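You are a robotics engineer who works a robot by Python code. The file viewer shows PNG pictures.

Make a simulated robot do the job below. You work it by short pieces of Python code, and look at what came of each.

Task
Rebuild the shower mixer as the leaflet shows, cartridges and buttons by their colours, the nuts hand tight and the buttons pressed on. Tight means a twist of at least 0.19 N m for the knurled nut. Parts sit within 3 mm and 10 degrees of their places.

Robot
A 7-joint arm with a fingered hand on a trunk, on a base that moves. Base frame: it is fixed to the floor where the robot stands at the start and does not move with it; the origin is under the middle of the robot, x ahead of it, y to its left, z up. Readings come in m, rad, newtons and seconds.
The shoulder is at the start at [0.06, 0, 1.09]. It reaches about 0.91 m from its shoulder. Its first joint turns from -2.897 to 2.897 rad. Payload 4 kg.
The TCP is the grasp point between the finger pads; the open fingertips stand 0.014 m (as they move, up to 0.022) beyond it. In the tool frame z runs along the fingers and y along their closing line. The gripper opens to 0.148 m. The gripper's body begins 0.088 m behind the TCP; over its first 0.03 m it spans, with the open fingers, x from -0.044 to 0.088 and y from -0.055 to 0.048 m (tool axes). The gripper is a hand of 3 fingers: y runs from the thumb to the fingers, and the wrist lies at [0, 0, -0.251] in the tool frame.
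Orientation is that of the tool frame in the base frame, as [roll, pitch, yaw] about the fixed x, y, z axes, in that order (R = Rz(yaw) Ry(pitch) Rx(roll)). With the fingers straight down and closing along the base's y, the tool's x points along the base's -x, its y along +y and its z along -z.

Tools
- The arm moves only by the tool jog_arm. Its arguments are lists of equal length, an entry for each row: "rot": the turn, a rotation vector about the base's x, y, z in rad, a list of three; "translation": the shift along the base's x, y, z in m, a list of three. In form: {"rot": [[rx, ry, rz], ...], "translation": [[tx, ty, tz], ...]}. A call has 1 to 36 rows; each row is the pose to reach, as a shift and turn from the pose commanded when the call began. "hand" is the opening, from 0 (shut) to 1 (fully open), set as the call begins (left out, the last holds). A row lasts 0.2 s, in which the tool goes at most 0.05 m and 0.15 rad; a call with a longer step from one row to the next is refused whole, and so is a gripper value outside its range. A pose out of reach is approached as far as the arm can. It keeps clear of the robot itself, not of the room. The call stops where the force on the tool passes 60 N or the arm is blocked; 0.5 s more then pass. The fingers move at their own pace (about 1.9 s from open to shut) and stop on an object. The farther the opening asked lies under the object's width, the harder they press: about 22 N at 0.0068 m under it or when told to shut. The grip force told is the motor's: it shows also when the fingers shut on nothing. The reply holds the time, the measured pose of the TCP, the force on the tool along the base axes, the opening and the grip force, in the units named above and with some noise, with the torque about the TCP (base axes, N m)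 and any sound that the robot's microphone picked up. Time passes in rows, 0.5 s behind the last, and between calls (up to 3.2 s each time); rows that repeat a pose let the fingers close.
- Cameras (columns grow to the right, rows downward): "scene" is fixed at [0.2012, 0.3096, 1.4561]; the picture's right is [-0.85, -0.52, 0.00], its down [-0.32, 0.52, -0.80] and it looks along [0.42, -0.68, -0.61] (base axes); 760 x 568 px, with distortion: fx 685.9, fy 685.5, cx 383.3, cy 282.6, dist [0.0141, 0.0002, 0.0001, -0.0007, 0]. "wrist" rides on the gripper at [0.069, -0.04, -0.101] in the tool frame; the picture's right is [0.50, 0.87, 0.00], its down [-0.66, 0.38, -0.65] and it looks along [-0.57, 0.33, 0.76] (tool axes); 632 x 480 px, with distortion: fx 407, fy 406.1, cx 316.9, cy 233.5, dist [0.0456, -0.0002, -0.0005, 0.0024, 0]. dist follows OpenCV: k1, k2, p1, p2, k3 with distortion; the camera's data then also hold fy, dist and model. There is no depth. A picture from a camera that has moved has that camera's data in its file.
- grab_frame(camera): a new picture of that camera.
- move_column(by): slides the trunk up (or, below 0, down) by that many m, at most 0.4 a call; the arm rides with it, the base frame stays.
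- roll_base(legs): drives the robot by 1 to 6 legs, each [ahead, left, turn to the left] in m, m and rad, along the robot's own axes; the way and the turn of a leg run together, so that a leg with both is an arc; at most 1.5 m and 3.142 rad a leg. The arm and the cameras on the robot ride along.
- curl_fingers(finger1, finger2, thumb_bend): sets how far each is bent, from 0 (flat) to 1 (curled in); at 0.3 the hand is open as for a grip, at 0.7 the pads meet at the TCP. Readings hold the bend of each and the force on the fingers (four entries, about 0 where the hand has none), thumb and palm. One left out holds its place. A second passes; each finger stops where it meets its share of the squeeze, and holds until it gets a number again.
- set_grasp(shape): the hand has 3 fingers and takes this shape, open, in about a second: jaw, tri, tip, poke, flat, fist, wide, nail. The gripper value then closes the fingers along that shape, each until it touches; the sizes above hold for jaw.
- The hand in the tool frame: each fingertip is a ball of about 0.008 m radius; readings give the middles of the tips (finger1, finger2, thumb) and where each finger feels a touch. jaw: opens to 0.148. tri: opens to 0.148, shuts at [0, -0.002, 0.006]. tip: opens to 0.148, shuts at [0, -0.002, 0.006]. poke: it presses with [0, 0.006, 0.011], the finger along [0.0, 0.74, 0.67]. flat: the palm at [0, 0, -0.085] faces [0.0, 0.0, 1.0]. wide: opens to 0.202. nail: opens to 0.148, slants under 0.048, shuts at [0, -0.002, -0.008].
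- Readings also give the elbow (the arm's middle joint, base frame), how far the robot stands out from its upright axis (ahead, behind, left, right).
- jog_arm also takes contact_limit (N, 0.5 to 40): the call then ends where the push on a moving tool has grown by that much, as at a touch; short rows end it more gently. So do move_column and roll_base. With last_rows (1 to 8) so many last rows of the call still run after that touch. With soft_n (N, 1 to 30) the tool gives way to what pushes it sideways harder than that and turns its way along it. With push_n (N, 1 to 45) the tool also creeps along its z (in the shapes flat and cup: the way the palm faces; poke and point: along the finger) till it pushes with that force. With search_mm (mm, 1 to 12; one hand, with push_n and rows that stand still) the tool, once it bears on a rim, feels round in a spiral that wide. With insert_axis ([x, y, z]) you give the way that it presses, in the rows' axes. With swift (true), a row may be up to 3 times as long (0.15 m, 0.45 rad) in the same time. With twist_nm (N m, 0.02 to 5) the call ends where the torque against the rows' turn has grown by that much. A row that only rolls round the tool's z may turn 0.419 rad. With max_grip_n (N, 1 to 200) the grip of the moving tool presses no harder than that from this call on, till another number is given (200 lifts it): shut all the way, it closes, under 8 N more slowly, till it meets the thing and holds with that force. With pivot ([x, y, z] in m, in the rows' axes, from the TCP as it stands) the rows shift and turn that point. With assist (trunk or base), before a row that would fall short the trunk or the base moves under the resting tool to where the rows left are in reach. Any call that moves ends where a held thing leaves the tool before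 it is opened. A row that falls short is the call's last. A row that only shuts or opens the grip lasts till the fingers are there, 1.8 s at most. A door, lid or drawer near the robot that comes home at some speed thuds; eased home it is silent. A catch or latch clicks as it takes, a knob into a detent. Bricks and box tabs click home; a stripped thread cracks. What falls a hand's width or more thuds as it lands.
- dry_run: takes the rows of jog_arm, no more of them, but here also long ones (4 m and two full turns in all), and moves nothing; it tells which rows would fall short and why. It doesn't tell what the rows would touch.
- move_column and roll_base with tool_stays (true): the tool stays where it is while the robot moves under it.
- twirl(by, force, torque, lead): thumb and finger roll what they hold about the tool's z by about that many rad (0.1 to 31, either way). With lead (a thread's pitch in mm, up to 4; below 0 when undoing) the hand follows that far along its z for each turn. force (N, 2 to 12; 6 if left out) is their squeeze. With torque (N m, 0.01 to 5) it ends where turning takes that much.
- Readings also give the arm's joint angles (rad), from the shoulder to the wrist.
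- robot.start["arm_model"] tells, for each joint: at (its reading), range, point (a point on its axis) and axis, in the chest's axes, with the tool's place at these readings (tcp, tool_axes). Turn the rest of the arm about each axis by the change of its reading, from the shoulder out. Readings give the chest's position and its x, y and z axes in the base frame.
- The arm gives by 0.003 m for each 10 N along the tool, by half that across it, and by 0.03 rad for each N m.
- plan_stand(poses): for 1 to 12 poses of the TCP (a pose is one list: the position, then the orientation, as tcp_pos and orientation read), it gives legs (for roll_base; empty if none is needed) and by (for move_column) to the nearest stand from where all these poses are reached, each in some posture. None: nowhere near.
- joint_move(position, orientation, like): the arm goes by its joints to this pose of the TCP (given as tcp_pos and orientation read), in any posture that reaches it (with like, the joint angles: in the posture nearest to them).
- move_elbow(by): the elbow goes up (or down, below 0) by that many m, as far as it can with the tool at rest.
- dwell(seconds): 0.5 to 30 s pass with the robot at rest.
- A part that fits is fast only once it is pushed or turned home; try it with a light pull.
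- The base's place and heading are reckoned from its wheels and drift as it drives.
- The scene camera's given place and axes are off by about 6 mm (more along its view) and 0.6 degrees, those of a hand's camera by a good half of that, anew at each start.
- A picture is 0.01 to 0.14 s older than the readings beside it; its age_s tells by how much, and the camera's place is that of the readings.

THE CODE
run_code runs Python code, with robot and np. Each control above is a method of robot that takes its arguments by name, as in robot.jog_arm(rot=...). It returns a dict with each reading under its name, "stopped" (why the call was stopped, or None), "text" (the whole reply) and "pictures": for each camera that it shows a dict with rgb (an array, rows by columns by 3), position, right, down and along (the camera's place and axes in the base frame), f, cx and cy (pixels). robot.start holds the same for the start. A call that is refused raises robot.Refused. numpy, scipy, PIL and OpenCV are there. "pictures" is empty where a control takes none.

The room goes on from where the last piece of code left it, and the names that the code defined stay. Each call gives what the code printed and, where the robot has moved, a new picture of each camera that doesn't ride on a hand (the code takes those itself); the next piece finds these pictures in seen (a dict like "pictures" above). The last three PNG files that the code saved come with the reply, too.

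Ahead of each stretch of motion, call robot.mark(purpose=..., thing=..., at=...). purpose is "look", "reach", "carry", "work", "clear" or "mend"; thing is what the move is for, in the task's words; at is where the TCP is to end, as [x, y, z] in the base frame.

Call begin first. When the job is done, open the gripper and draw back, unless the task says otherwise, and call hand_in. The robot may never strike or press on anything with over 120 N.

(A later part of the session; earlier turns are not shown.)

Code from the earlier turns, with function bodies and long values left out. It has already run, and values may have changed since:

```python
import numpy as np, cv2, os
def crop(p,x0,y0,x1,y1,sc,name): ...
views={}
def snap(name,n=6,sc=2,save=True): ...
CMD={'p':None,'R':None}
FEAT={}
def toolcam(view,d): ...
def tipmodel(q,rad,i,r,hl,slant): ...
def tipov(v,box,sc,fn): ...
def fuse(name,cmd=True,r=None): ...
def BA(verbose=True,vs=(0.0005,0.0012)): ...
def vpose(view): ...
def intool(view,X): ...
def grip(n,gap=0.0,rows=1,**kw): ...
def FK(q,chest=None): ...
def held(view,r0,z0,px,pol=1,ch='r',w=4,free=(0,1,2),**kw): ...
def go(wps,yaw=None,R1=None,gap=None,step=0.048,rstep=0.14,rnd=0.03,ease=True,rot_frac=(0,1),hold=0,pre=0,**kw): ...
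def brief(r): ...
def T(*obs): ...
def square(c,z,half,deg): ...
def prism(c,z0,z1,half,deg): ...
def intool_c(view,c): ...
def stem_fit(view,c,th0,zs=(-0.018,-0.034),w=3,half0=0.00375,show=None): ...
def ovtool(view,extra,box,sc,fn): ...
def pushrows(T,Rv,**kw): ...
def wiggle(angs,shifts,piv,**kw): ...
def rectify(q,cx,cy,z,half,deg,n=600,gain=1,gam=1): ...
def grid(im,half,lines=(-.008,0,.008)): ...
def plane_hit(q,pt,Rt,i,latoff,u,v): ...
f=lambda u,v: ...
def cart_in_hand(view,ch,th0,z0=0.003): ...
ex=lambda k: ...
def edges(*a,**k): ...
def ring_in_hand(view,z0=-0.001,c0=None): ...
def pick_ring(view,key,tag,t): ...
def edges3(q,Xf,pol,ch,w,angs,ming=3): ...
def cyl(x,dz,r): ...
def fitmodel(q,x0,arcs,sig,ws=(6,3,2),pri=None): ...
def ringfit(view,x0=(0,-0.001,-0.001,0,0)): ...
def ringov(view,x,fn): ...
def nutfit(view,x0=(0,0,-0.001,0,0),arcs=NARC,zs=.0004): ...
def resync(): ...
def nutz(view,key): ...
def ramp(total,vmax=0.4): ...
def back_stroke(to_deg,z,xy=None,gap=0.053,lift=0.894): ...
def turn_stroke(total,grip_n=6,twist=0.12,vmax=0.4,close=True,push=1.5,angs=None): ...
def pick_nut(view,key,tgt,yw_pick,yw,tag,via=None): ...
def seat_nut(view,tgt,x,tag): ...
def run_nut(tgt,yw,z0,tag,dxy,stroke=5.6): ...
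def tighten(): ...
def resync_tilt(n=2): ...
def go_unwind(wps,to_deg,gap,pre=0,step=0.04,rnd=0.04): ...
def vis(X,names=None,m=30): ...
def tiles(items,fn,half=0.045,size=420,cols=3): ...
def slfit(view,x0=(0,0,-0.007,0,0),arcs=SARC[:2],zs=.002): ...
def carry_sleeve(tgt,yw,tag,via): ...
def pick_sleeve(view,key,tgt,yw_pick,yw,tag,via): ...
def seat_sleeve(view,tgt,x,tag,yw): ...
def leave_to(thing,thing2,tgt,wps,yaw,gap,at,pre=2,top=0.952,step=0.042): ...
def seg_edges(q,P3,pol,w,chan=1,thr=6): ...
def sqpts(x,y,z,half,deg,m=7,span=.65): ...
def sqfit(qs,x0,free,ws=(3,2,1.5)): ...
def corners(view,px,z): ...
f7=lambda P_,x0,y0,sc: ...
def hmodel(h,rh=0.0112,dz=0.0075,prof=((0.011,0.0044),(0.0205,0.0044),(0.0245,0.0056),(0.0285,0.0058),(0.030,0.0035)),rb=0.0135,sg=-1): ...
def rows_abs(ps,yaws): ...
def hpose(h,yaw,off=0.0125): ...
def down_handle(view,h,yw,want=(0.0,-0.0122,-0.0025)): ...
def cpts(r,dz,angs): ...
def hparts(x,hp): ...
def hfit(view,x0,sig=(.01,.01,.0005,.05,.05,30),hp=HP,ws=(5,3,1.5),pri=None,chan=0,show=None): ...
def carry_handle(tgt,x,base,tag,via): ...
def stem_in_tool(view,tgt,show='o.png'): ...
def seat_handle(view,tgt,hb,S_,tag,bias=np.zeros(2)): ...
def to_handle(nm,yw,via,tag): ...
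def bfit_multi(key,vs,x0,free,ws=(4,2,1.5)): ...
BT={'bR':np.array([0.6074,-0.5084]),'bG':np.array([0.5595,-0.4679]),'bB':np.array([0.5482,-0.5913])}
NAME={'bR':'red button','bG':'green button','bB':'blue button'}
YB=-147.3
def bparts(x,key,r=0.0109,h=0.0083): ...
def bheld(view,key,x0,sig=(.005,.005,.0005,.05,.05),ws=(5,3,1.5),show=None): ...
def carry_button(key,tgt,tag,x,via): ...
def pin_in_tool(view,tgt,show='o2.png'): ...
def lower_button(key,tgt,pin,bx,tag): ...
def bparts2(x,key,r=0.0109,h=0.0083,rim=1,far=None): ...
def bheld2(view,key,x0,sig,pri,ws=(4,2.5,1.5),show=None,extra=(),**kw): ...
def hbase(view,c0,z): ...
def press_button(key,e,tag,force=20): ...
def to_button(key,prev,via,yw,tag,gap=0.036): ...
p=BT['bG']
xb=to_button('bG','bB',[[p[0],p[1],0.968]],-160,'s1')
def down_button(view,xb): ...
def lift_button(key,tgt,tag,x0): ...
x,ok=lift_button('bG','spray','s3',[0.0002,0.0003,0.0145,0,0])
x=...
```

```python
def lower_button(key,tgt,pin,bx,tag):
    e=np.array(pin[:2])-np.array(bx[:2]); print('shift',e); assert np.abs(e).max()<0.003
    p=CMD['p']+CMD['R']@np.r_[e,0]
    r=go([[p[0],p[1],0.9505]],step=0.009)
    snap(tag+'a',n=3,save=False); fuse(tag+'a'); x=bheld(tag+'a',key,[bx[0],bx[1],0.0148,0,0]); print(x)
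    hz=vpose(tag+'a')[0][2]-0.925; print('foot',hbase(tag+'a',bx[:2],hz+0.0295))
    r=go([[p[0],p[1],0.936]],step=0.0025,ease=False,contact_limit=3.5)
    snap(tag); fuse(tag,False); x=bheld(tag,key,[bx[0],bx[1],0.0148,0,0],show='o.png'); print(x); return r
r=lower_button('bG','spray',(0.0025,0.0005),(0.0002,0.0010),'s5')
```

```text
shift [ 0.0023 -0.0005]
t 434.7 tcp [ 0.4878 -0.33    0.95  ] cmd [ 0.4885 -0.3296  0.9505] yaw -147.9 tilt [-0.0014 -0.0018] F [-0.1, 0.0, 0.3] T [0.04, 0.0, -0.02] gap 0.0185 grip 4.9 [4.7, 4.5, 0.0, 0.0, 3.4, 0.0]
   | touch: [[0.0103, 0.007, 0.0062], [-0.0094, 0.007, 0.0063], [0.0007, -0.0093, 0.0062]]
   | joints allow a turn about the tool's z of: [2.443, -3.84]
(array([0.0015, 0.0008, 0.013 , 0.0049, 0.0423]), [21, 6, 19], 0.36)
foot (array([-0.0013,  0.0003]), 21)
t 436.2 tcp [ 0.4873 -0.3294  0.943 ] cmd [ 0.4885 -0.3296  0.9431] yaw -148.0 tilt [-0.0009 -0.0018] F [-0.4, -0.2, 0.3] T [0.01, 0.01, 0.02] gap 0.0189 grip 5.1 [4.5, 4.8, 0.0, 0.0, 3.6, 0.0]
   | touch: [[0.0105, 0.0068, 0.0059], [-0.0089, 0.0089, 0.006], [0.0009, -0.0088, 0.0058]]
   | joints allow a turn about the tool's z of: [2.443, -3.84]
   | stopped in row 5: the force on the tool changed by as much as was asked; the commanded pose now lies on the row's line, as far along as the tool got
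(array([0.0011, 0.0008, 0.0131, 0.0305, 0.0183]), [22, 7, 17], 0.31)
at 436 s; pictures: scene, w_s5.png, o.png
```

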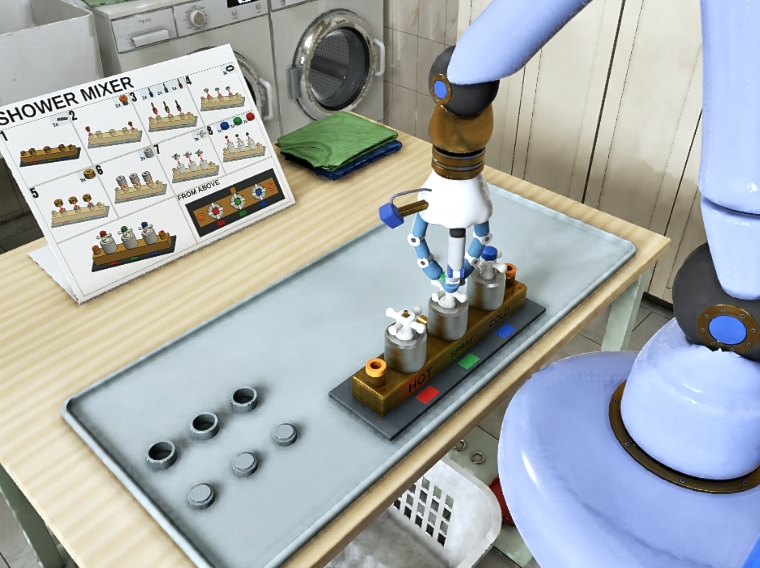

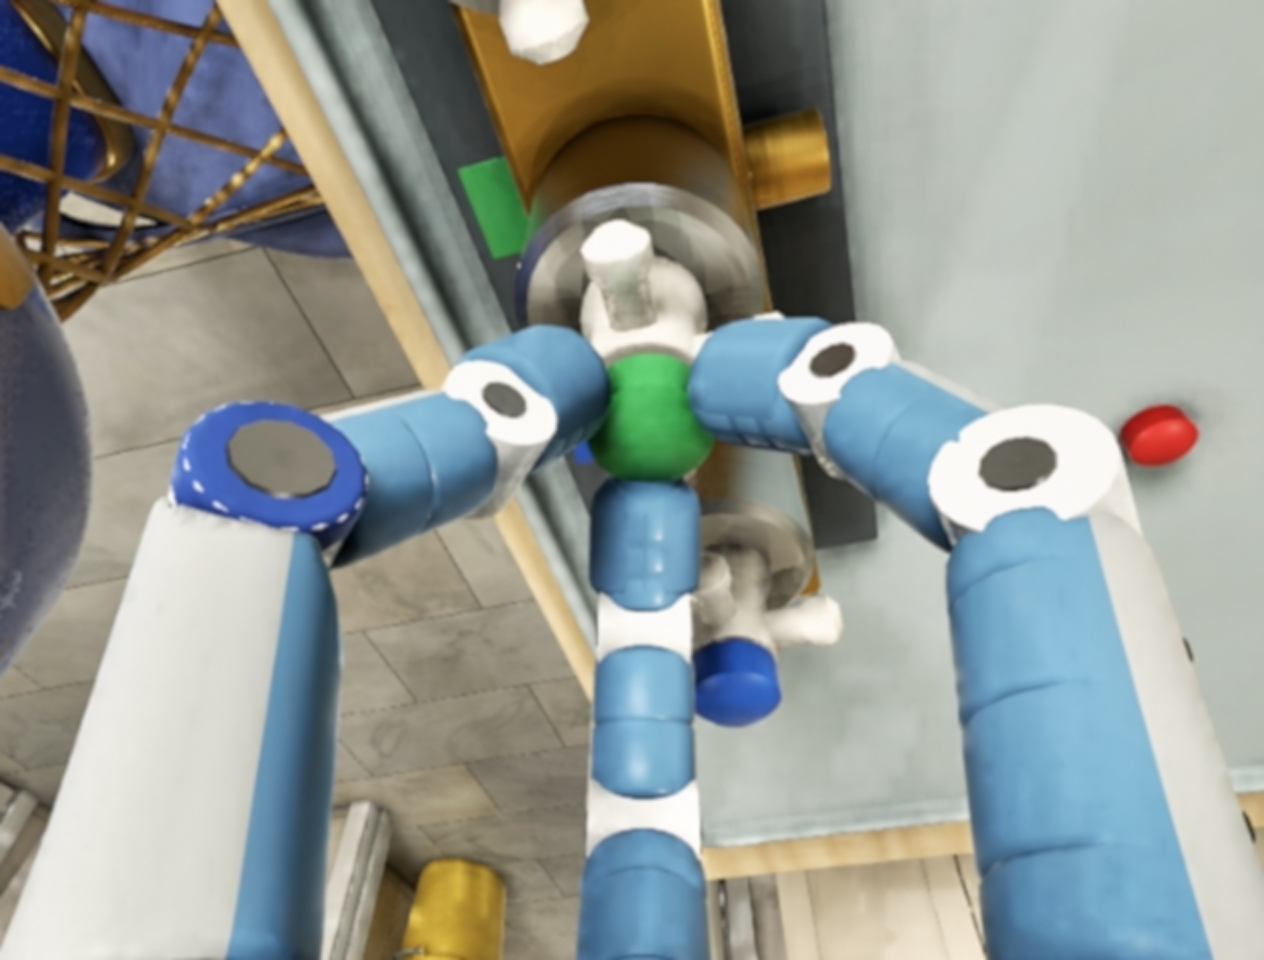

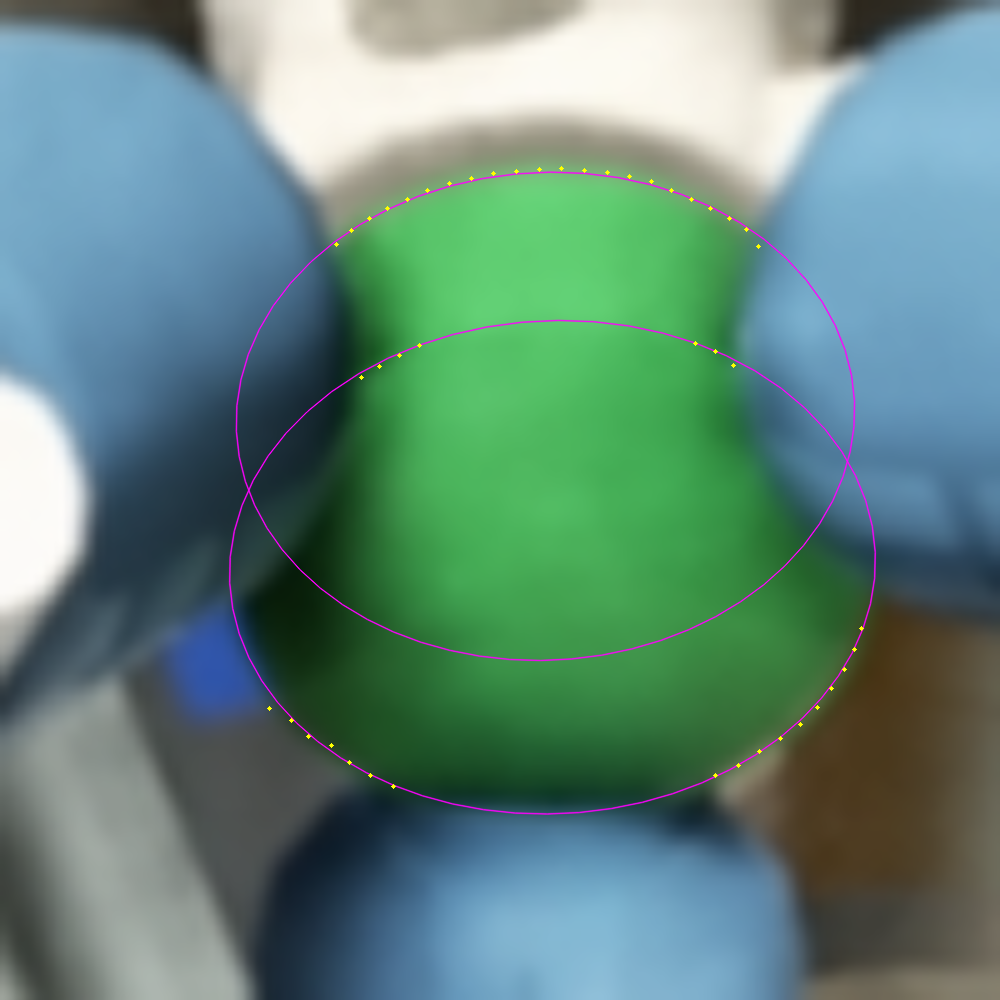

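```python
hubz=vpose('s5')[0][2]-0.925; print('hub z in tool',hubz)
c=held('s5',0.011,hubz,None,pol=1,ch='r',w=4,free=(0,1),a0=-30-35,a1=-30+35); print('hub',c)
print('foot',hbase('s5',(0,0.0005),hubz+0.0295))
print(bheld2('s5','bG',[0.0003,0.001,0.0145,0,0],(.005,.005,.00002,.05,.05),[0,0,0.0145,0,0],rim=1,far=np.r_[np.arange(72,122,5.),np.arange(180,215,5.)],show='o.png',extra=[c[0]]))
```

```text
hub z in tool 0.01804752542263599
hub (array([-0.0002,  0.0012,  0.018 ,  0.011 ]), 60, 0.24)
foot (array([-0.0004,  0.0007]), 20)
(array([0.0005, 0.0015, 0.0145, 0.0004, 0.0482]), [22, 17, 15], 0.42)
at 436 s; pictures: o.png
```

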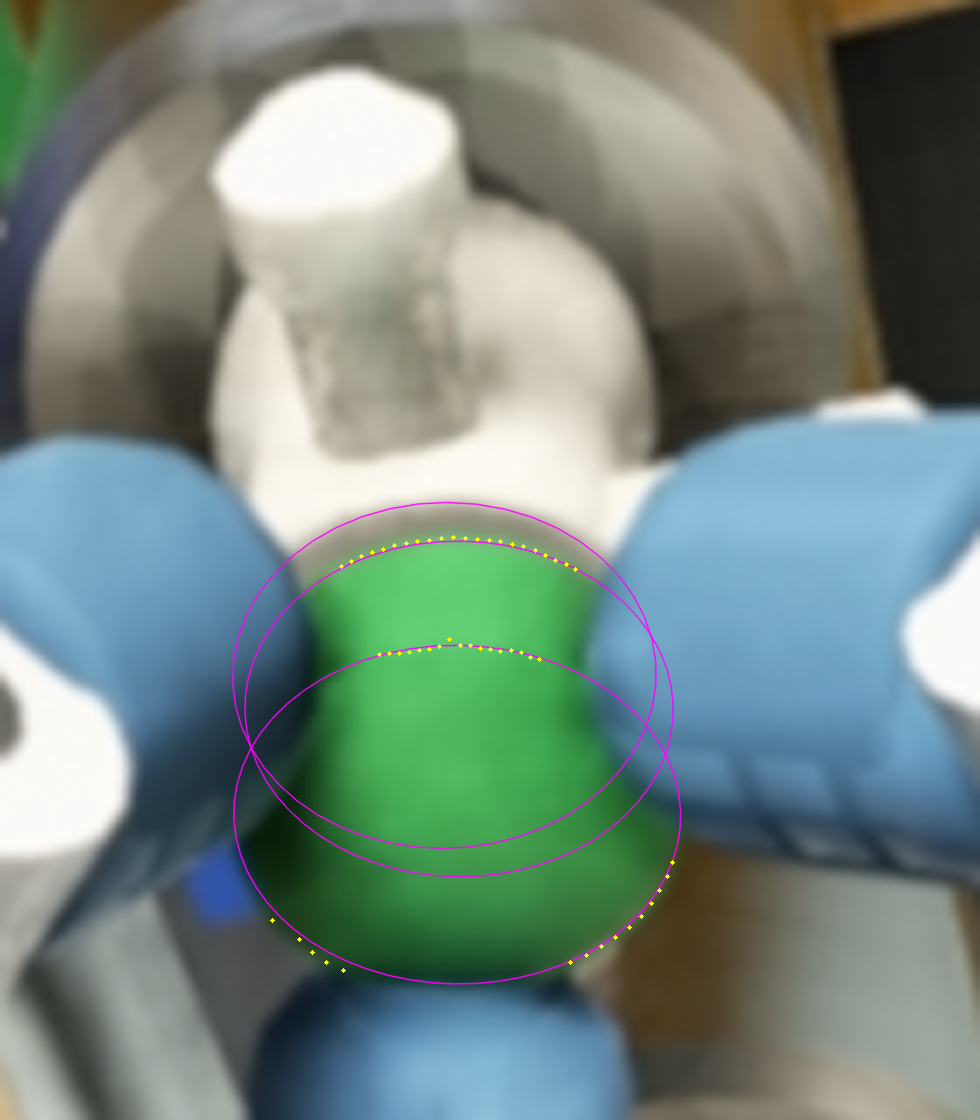

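```python
def release_press(key,e,tag,force=15):
    p=CMD['p']+CMD['R']@np.r_[e,0]
    robot.mark(purpose='work',thing=NAME[key],at=[float(p[0]),float(p[1]),0.952])
    r=robot.jog_arm(rot=[[0,0,0]]*2,translation=[[0,0,0]]*2,hand=0.027/0.148); brief(r)
    snap(tag+'r',n=4,save=False); fuse(tag+'r'); crop(views[tag+'r'],260,100,400,260,7,'o.png')
    hz=vpose(tag+'r')[0][2]-0.925
    b=bheld2(tag+'r',key,[e[0],e[1],hz-0.001,0,0],(.005,.005,.003,.05,.05),[e[0],e[1],hz-0.001,0,0],ws=(7,3,1.5),far=np.r_[np.arange(72,122,5.),np.arange(180,245,5.)],rim=1); print(hz,b)
    assert np.abs(b[0][3:]).max()<0.12 and np.abs(b[0][:2]-e).max()<0.0035 and b[1][0]>15
    r=go([[p[0],p[1],0.958]],step=0.008)
    r=go([[p[0],p[1],0.951]],step=0.002,gap=0.0,pre=2,max_grip_n=20,contact_limit=3,ease=False)
    snap(tag+'a',n=3,save=False); fuse(tag+'a',False)
    r=pushrows([[0,0,0]]*4,[[0,0,0]]*4,push_n=force)
    snap(tag); fuse(tag,False); return r
r=release_press('bG',np.array([-0.0002,0.0010]),'s6')
```

```text
t 437.6 tcp [ 0.4872 -0.3294  0.9431] cmd [ 0.4885 -0.3296  0.9431] yaw -148.0 tilt [-0.0009 -0.0021] F [-0.8, 0.1, -0.3] T [0.0, -0.06, 0.02] gap 0.0266 grip 0.0 [0.0, 0.0, 0.0, 0.0, 0.1, 0.1]
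   | mean force: [0.0, 0.04, 0.01]
   | joints allow a turn about the tool's z of: [2.443, -3.84]
0.018079465814603735 (array([ 0.0003,  0.0003,  0.0169, -0.028 ,  0.0388]), [22, 8, 14], 0.27)
t 438.5 tcp [ 0.488  -0.3321  0.9584] cmd [ 0.4889 -0.3306  0.958 ] yaw -147.9 tilt [-0.0005 -0.0023] F [0.8, 0.1, 0.5] T [-0.01, 0.01, 0.01] gap 0.0266 grip 0.0 [0.1, 0.0, 0.0, 0.0, 0.0, 0.0]
   | joints allow a turn about the tool's z of: [2.269, -3.84]
t 441.3 tcp [ 0.4888 -0.331   0.9525] cmd [ 0.4889 -0.3306  0.9525] yaw -147.9 tilt [ 0.0005 -0.0022] F [0.5, 0.5, 1.4] T [-0.01, 0.0, 0.02] gap 0.0 grip 20.0 [0.1, 0.0, 0.0, 0.0, 0.1, 0.0]
   | joints allow a turn about the tool's z of: [2.443, -3.84]
   | heard: snap
   | stopped in row 6: the force on the tool changed by as much as was asked; the commanded pose now lies on the row's line, as far along as the tool got
t 442.2 tcp [ 0.4893 -0.3316  0.9522] cmd [ 0.4889 -0.3306  0.9478] yaw -148.0 tilt [ 0.0006 -0.0071] F [1.4, 0.0, 14.9] T [-0.05, -0.07, -0.02] gap 0.0 grip 20.1 [0.1, 0.0, 0.1, 0.0, 0.0, 0.0]
   | mean force: [1.15, -0.21, 10.88]
   | joints allow a turn about the tool's z of: [2.443, -3.84]
at 442 s; pictures: scene, o.png, w_s6.png
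```

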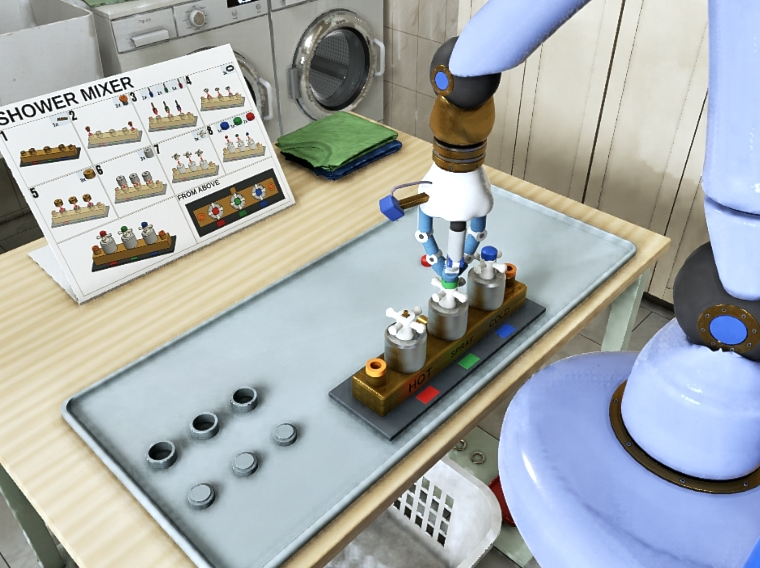

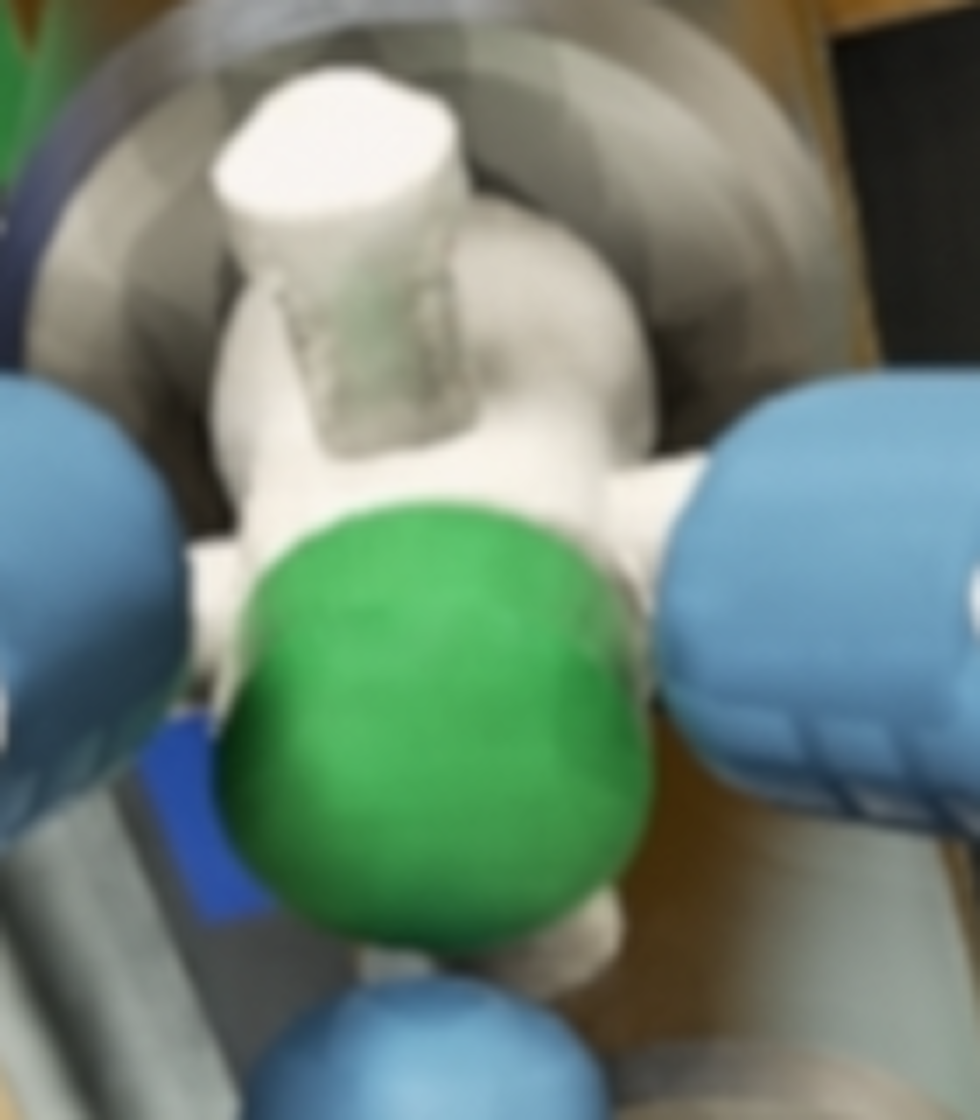

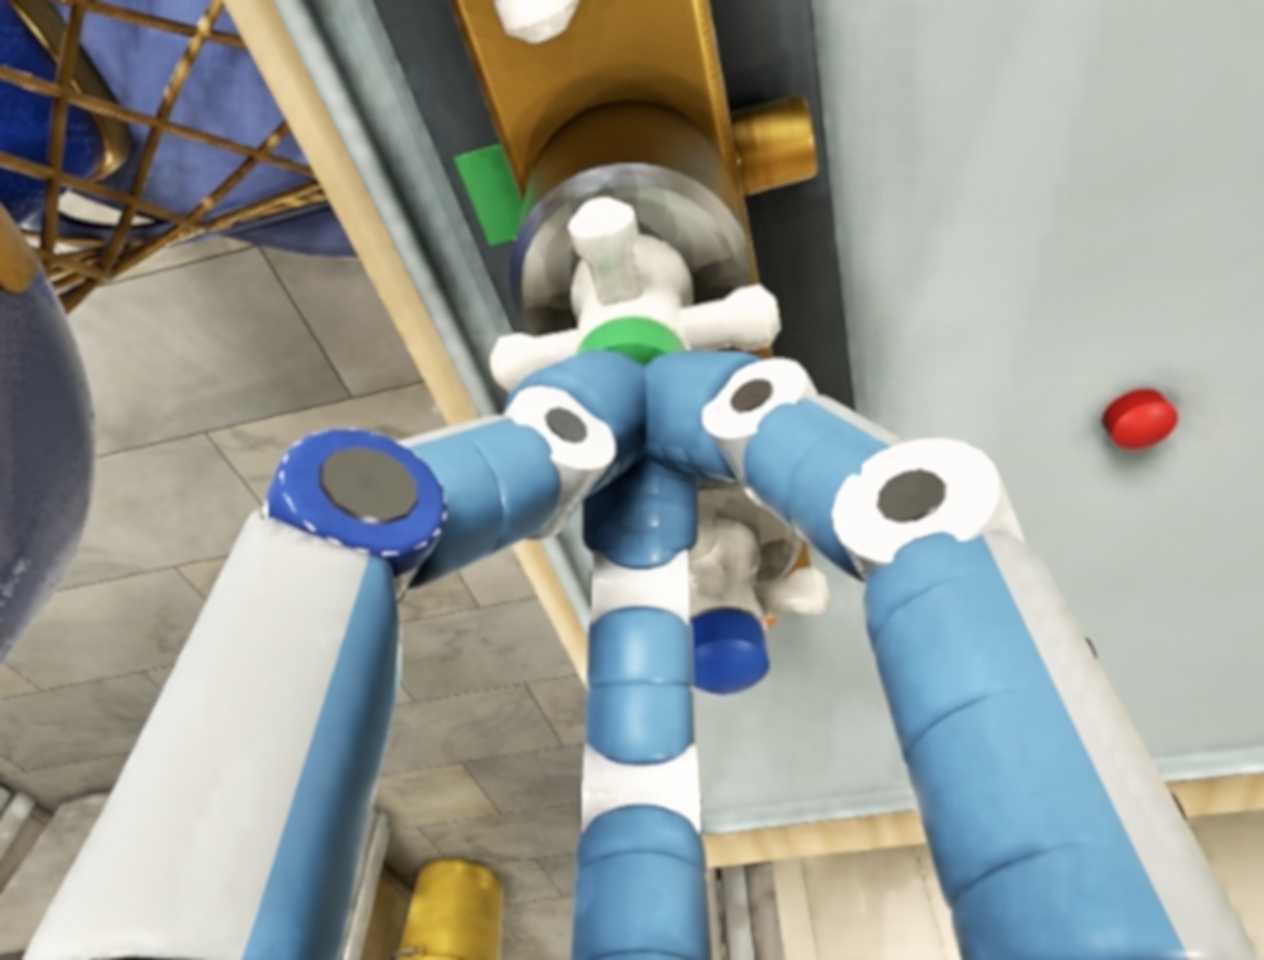

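```python
p=BT['bR']
xb=to_button('bR','bG',[[0.55,-0.42,0.968],[p[0]-0.005,p[1]+0.008,0.905]],YB,'t1')
```

```text
t 443.2 tcp [ 0.4872 -0.3309  0.9669] cmd [ 0.4889 -0.3306  0.968 ] yaw -147.9 tilt [-0.0004 -0.0019] F [0.3, 0.3, 0.3] T [0.03, 0.02, -0.03] gap 0.0 grip 19.8 [0.0, 0.0, 0.0, 0.1, 0.1, 0.0]
   | joints allow a turn about the tool's z of: [2.269, -3.665]
t 445.7 tcp [ 0.6061 -0.5083  0.8489] cmd [ 0.6074 -0.5084  0.85  ] yaw -148.0 tilt [ 0.0008 -0.0016] F [0.4, 0.3, 1.0] T [-0.03, 0.01, -0.02] gap 0.035 grip 0.1 [0.0, 0.1, 0.1, 0.0, 0.0, 0.0]
   | joints allow a turn about the tool's z of: [3.316, -4.189]
(array([ 0.6066, -0.508 ,  0.8055,  0.011 ,  0.0084]), [[23, 17, 12]], 0.23) [ 0.0002 -0.0002  0.0438]
at 446 s; pictures: scene, w_t1.png
```

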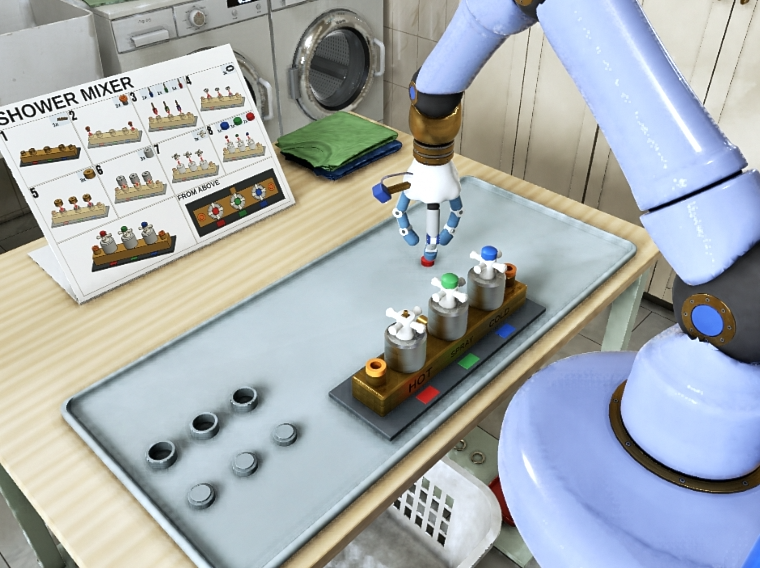

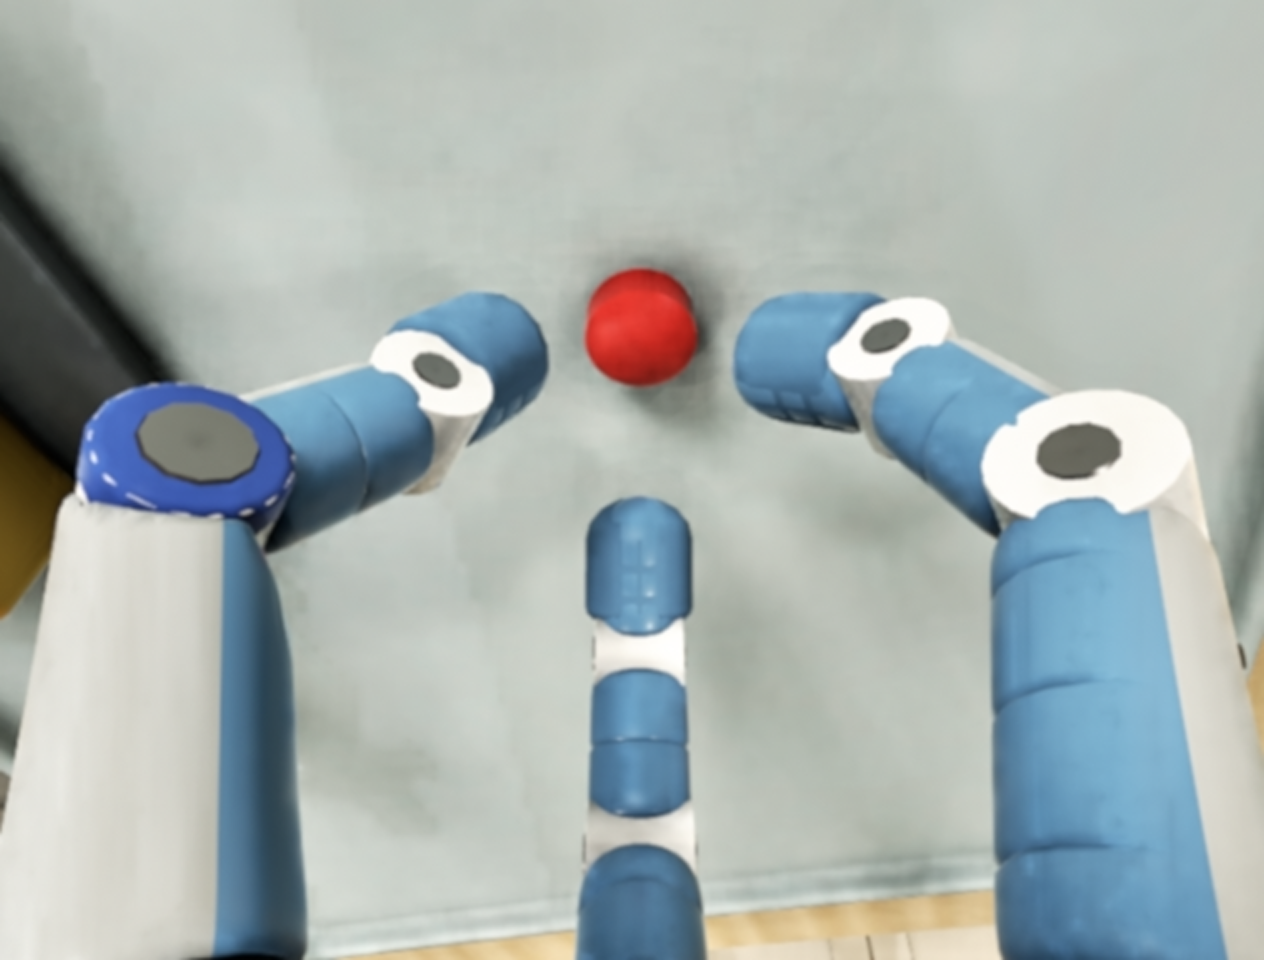

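```python
r=down_button('t1',xb[0])
x,ok=lift_button('bR','hot','t3',[0.0002,0.0003,0.0145,0,0]); print(ok)
if ok:
    x=carry_button('bR','hot','t4',x[0],[[0.582,-0.435,0.965],[0.535,-0.32,0.99]])
    Pn=pin_in_tool('t4','hot'); bx=bheld('t4','bR',[0.0003,0,0.0148,0,0],sig=(.005,.005,.00002,.005,.005)); print(bx)
```

```text
t 446.7 tcp [ 0.606  -0.5089  0.8248] cmd [ 0.6073 -0.5084  0.825 ] yaw -147.9 tilt [ 0.     -0.0014] F [-1.0, -0.4, -0.3] T [0.0, -0.04, 0.02] gap 0.035 grip 0.2 [0.1, 0.1, 0.1, 0.0, 0.0, 0.0]
   | joints allow a turn about the tool's z of: [3.316, -4.189]
t 447.9 tcp [ 0.6059 -0.5093  0.8209] cmd [ 0.6073 -0.5084  0.8209] yaw -148.1 tilt [-0.0006 -0.0023] F [-0.2, -0.5, 1.2] T [0.02, 0.0, 0.0] gap 0.0356 grip 0.1 [0.0, 0.1, 0.0, 0.1, 1.0, 0.0]
   | touch: [-, -, [-0.0005, -0.0284, 0.0152]]
   | joints allow a turn about the tool's z of: [3.316, -4.189]
   | stopped in row 4: the force on the tool changed by as much as was asked; the commanded pose now lies on the row's line, as far along as the tool got
t 449.4 tcp [ 0.6059 -0.5091  0.8206] cmd [ 0.6073 -0.5084  0.8202] yaw -148.1 tilt [-0.0007 -0.0026] F [0.6, -0.3, 1.3] T [0.04, 0.0, 0.05] gap 0.0177 grip 5.7 [4.5, 4.3, 0.1, 0.0, 4.9, 0.0]
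   | mean force: [-0.42, 0.23, 1.85]
   | touch: [[0.0103, 0.0068, 0.0063], [-0.0104, 0.0064, 0.0064], [-0.0006, -0.0105, 0.0077]]
   | joints allow a turn about the tool's z of: [3.316, -4.189]
[[0.0157, 0.0091, 0.0054], [-0.0146, 0.0096, 0.0055], [-0.0004, -0.0156, 0.0063]]
t 450.6 tcp [ 0.6057 -0.5089  0.8411] cmd [ 0.6073 -0.5084  0.842 ] yaw -147.9 tilt [-0.0002 -0.003 ] F [-0.5, -0.2, 0.1] T [0.0, -0.01, 0.01] gap 0.0177 grip 4.3 [4.4, 4.3, 0.0, 0.0, 3.9, 0.0]
   | touch: [[0.0102, 0.0056, 0.006], [-0.0092, 0.0075, 0.0064], [-0.0002, -0.0091, 0.0065]]
   | joints allow a turn about the tool's z of: [3.316, -4.189]
(array([ 0.0003,  0.0009,  0.0143, -0.0043,  0.0116]), [21, 16, 21], 0.37)
True
t 453.8 tcp [ 0.5043 -0.2486  0.9709] cmd [ 0.5054 -0.2483  0.971 ] yaw -148.0 tilt [-0.002  -0.0007] F [0.4, 0.4, -0.1] T [-0.02, -0.01, 0.0] gap 0.0177 grip 5.3 [4.9, 4.5, 0.0, 0.1, 3.6, 0.0]
   | touch: [[0.009, 0.0058, 0.0061], [-0.0095, 0.0075, 0.0059], [0.0004, -0.0089, 0.0063]]
   | joints allow a turn about the tool's z of: [2.094, -4.014]
(array([ 0.0004,  0.0008,  0.0138,  0.0214, -0.0102]), [22, 7, 21], 0.37)
pose [0.0011 0.0011 0.0459] square [0.0009 0.0004 0.0459] (array([ 0.5057, -0.2484,  0.925 ,  0.0042, 81.7533]), [23], 0.18)
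handle (array([ 0.0009,  0.0004,  0.0459,  0.0001, -0.0022, 40.1681]), array([0.0008, 0.0004, 0.0754]), [23, 21, 21], 0.27)
tip [0.001  0.0009 0.0394] 52 0.483187226900553
(array([-0.0001,  0.0013,  0.0148,  0.    , -0.0004]), [21, 7, 21], 0.45)
at 454 s; pictures: scene, w_t4.png, o.png, o2.png
```

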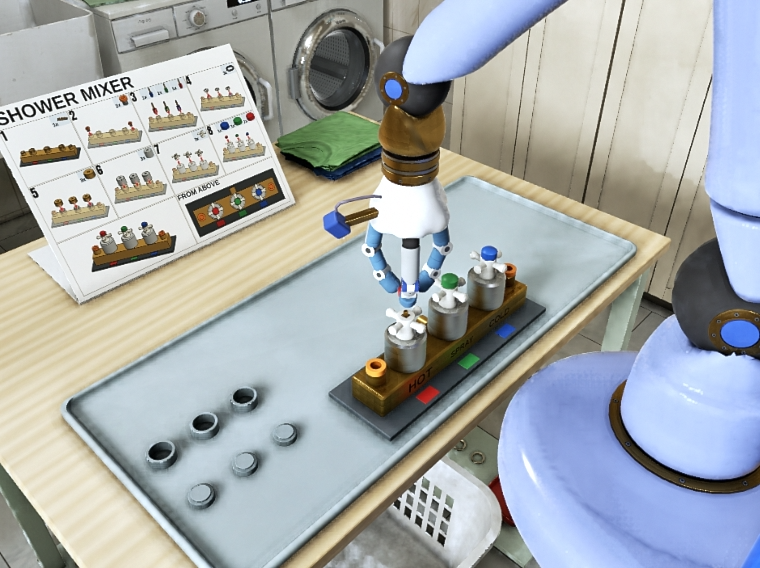

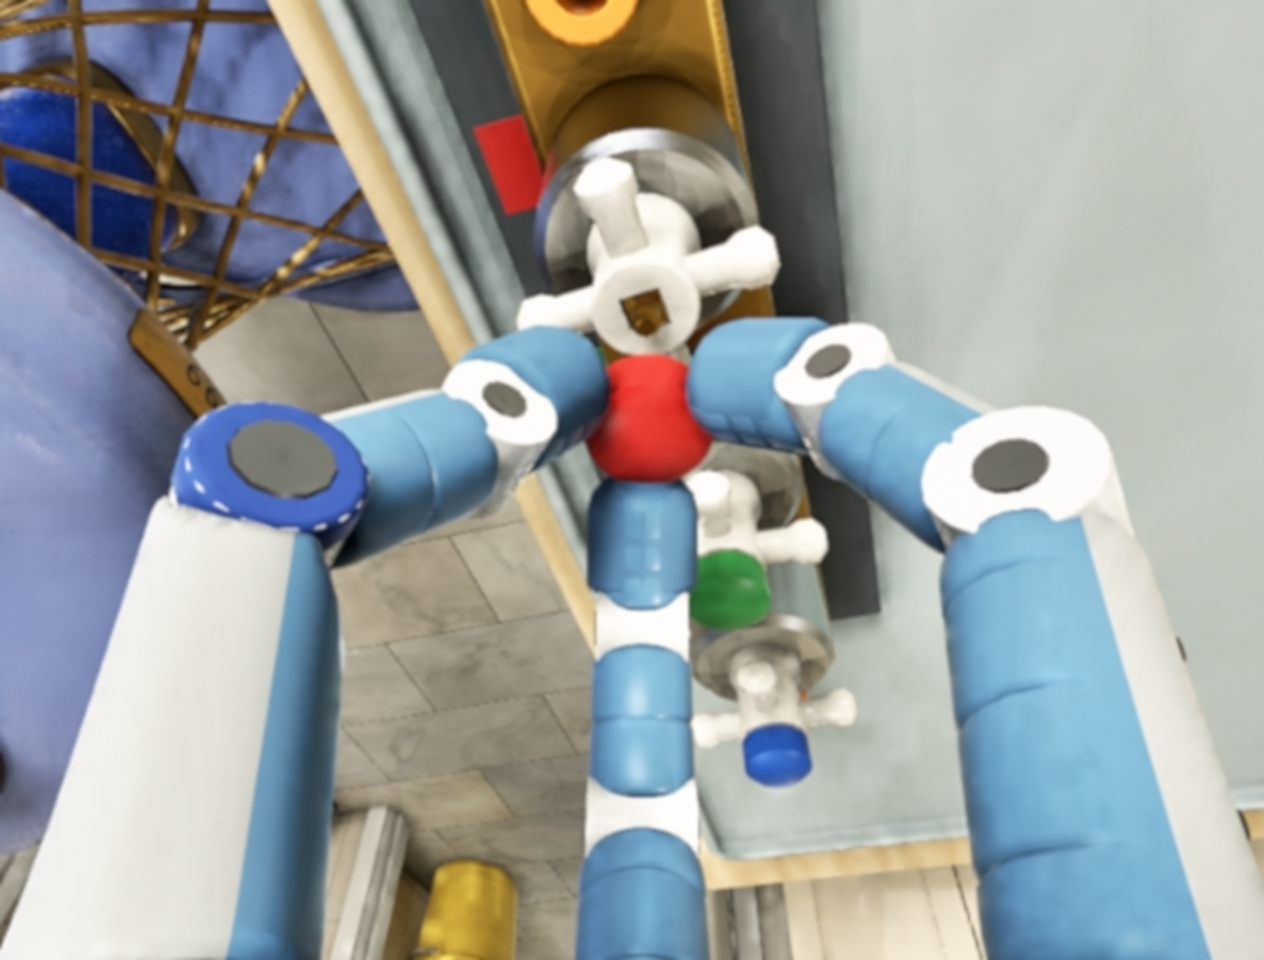

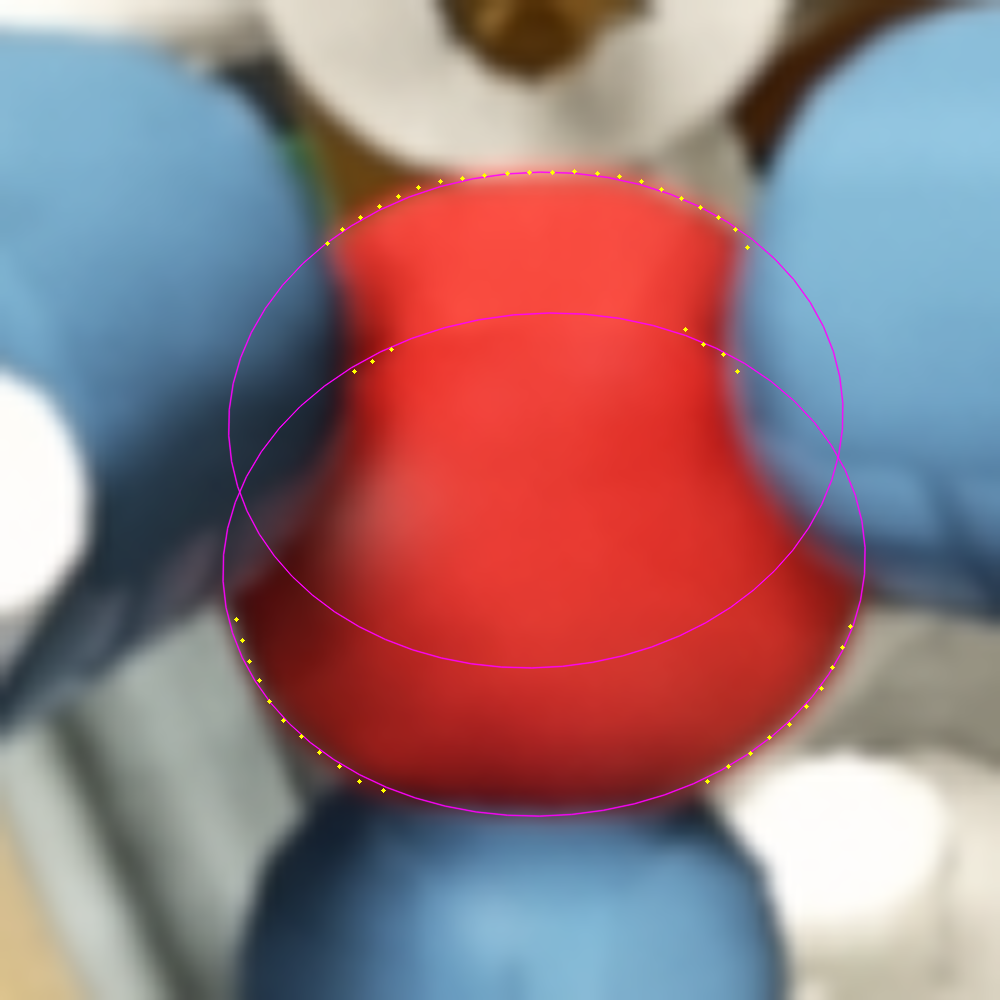

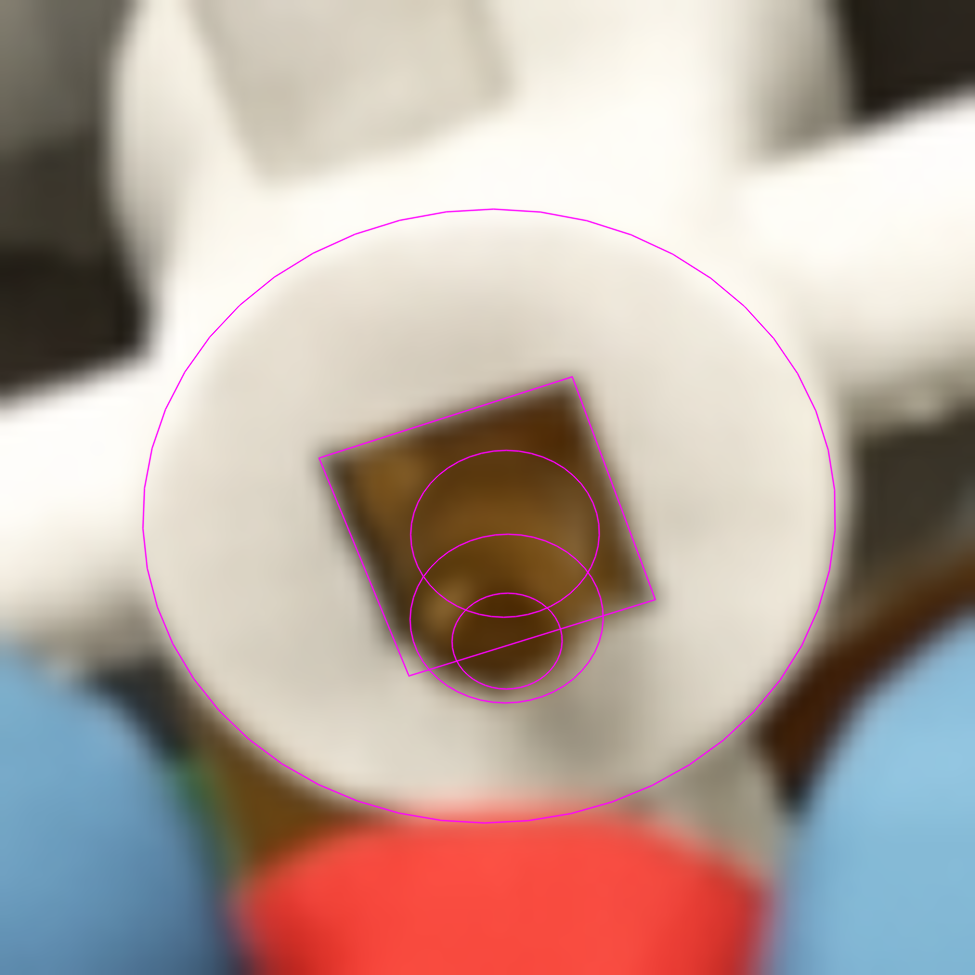

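```python
r=lower_button('bR','hot',(0.0009,0.0007),(0.0001,0.0011),'t5')
hubz=vpose('t5')[0][2]-0.925; print('hub z in tool',hubz)
c=held('t5',0.011,hubz,None,pol=1,ch='b',w=4,free=(0,1),a0=-30-35,a1=-30+35); print('hub',c)
print('foot',hbase('t5',(0,0.0005),hubz+0.0295))
```

```text
shift [ 0.0008 -0.0004]
t 454.8 tcp [ 0.5048 -0.2479  0.9495] cmd [ 0.5059 -0.2475  0.9505] yaw -148.0 tilt [ 0.0011 -0.0012] F [-0.4, -0.1, 0.8] T [0.02, -0.02, -0.01] gap 0.0177 grip 5.1 [4.9, 4.4, 0.1, 0.0, 3.6, 0.0]
   | touch: [[0.0091, 0.0075, 0.007], [-0.0103, 0.0073, 0.0062], [-0.0005, -0.0082, 0.0064]]
   | joints allow a turn about the tool's z of: [2.094, -4.189]
(array([ 0.0009,  0.0007,  0.0129,  0.0067, -0.0128]), [21, 6, 21], 0.39)
foot (array([0.0005, 0.0003]), 22)
t 456.7 tcp [ 0.5064 -0.248   0.9405] cmd [ 0.5059 -0.2475  0.9405] yaw -148.0 tilt [-0.0039 -0.0006] F [-0.2, -0.2, 0.9] T [-0.04, 0.0, 0.02] gap 0.0173 grip 4.3 [2.9, 3.7, 0.1, 0.1, 2.8, 0.0]
   | touch: [[0.0081, 0.0053, 0.0056], [-0.0097, 0.0063, 0.0064], [0.0006, -0.0108, 0.005]]
   | joints allow a turn about the tool's z of: [2.094, -4.189]
   | heard: snap
   | stopped in row 6: the force on the tool changed by as much as was asked; the commanded pose now lies on the row's line, as far along as the tool got
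(array([-0.0001,  0.0001,  0.0141, -0.0085, -0.0007]), [17, 2, 19], 0.34)
hub z in tool 0.015526132910915758
hub (array([-0.0007,  0.0005,  0.0155,  0.011 ]), 58, 0.16)
foot (array([-0.0005, -0.    ]), 22)
at 457 s; pictures: scene, w_t5.png, o.png
```

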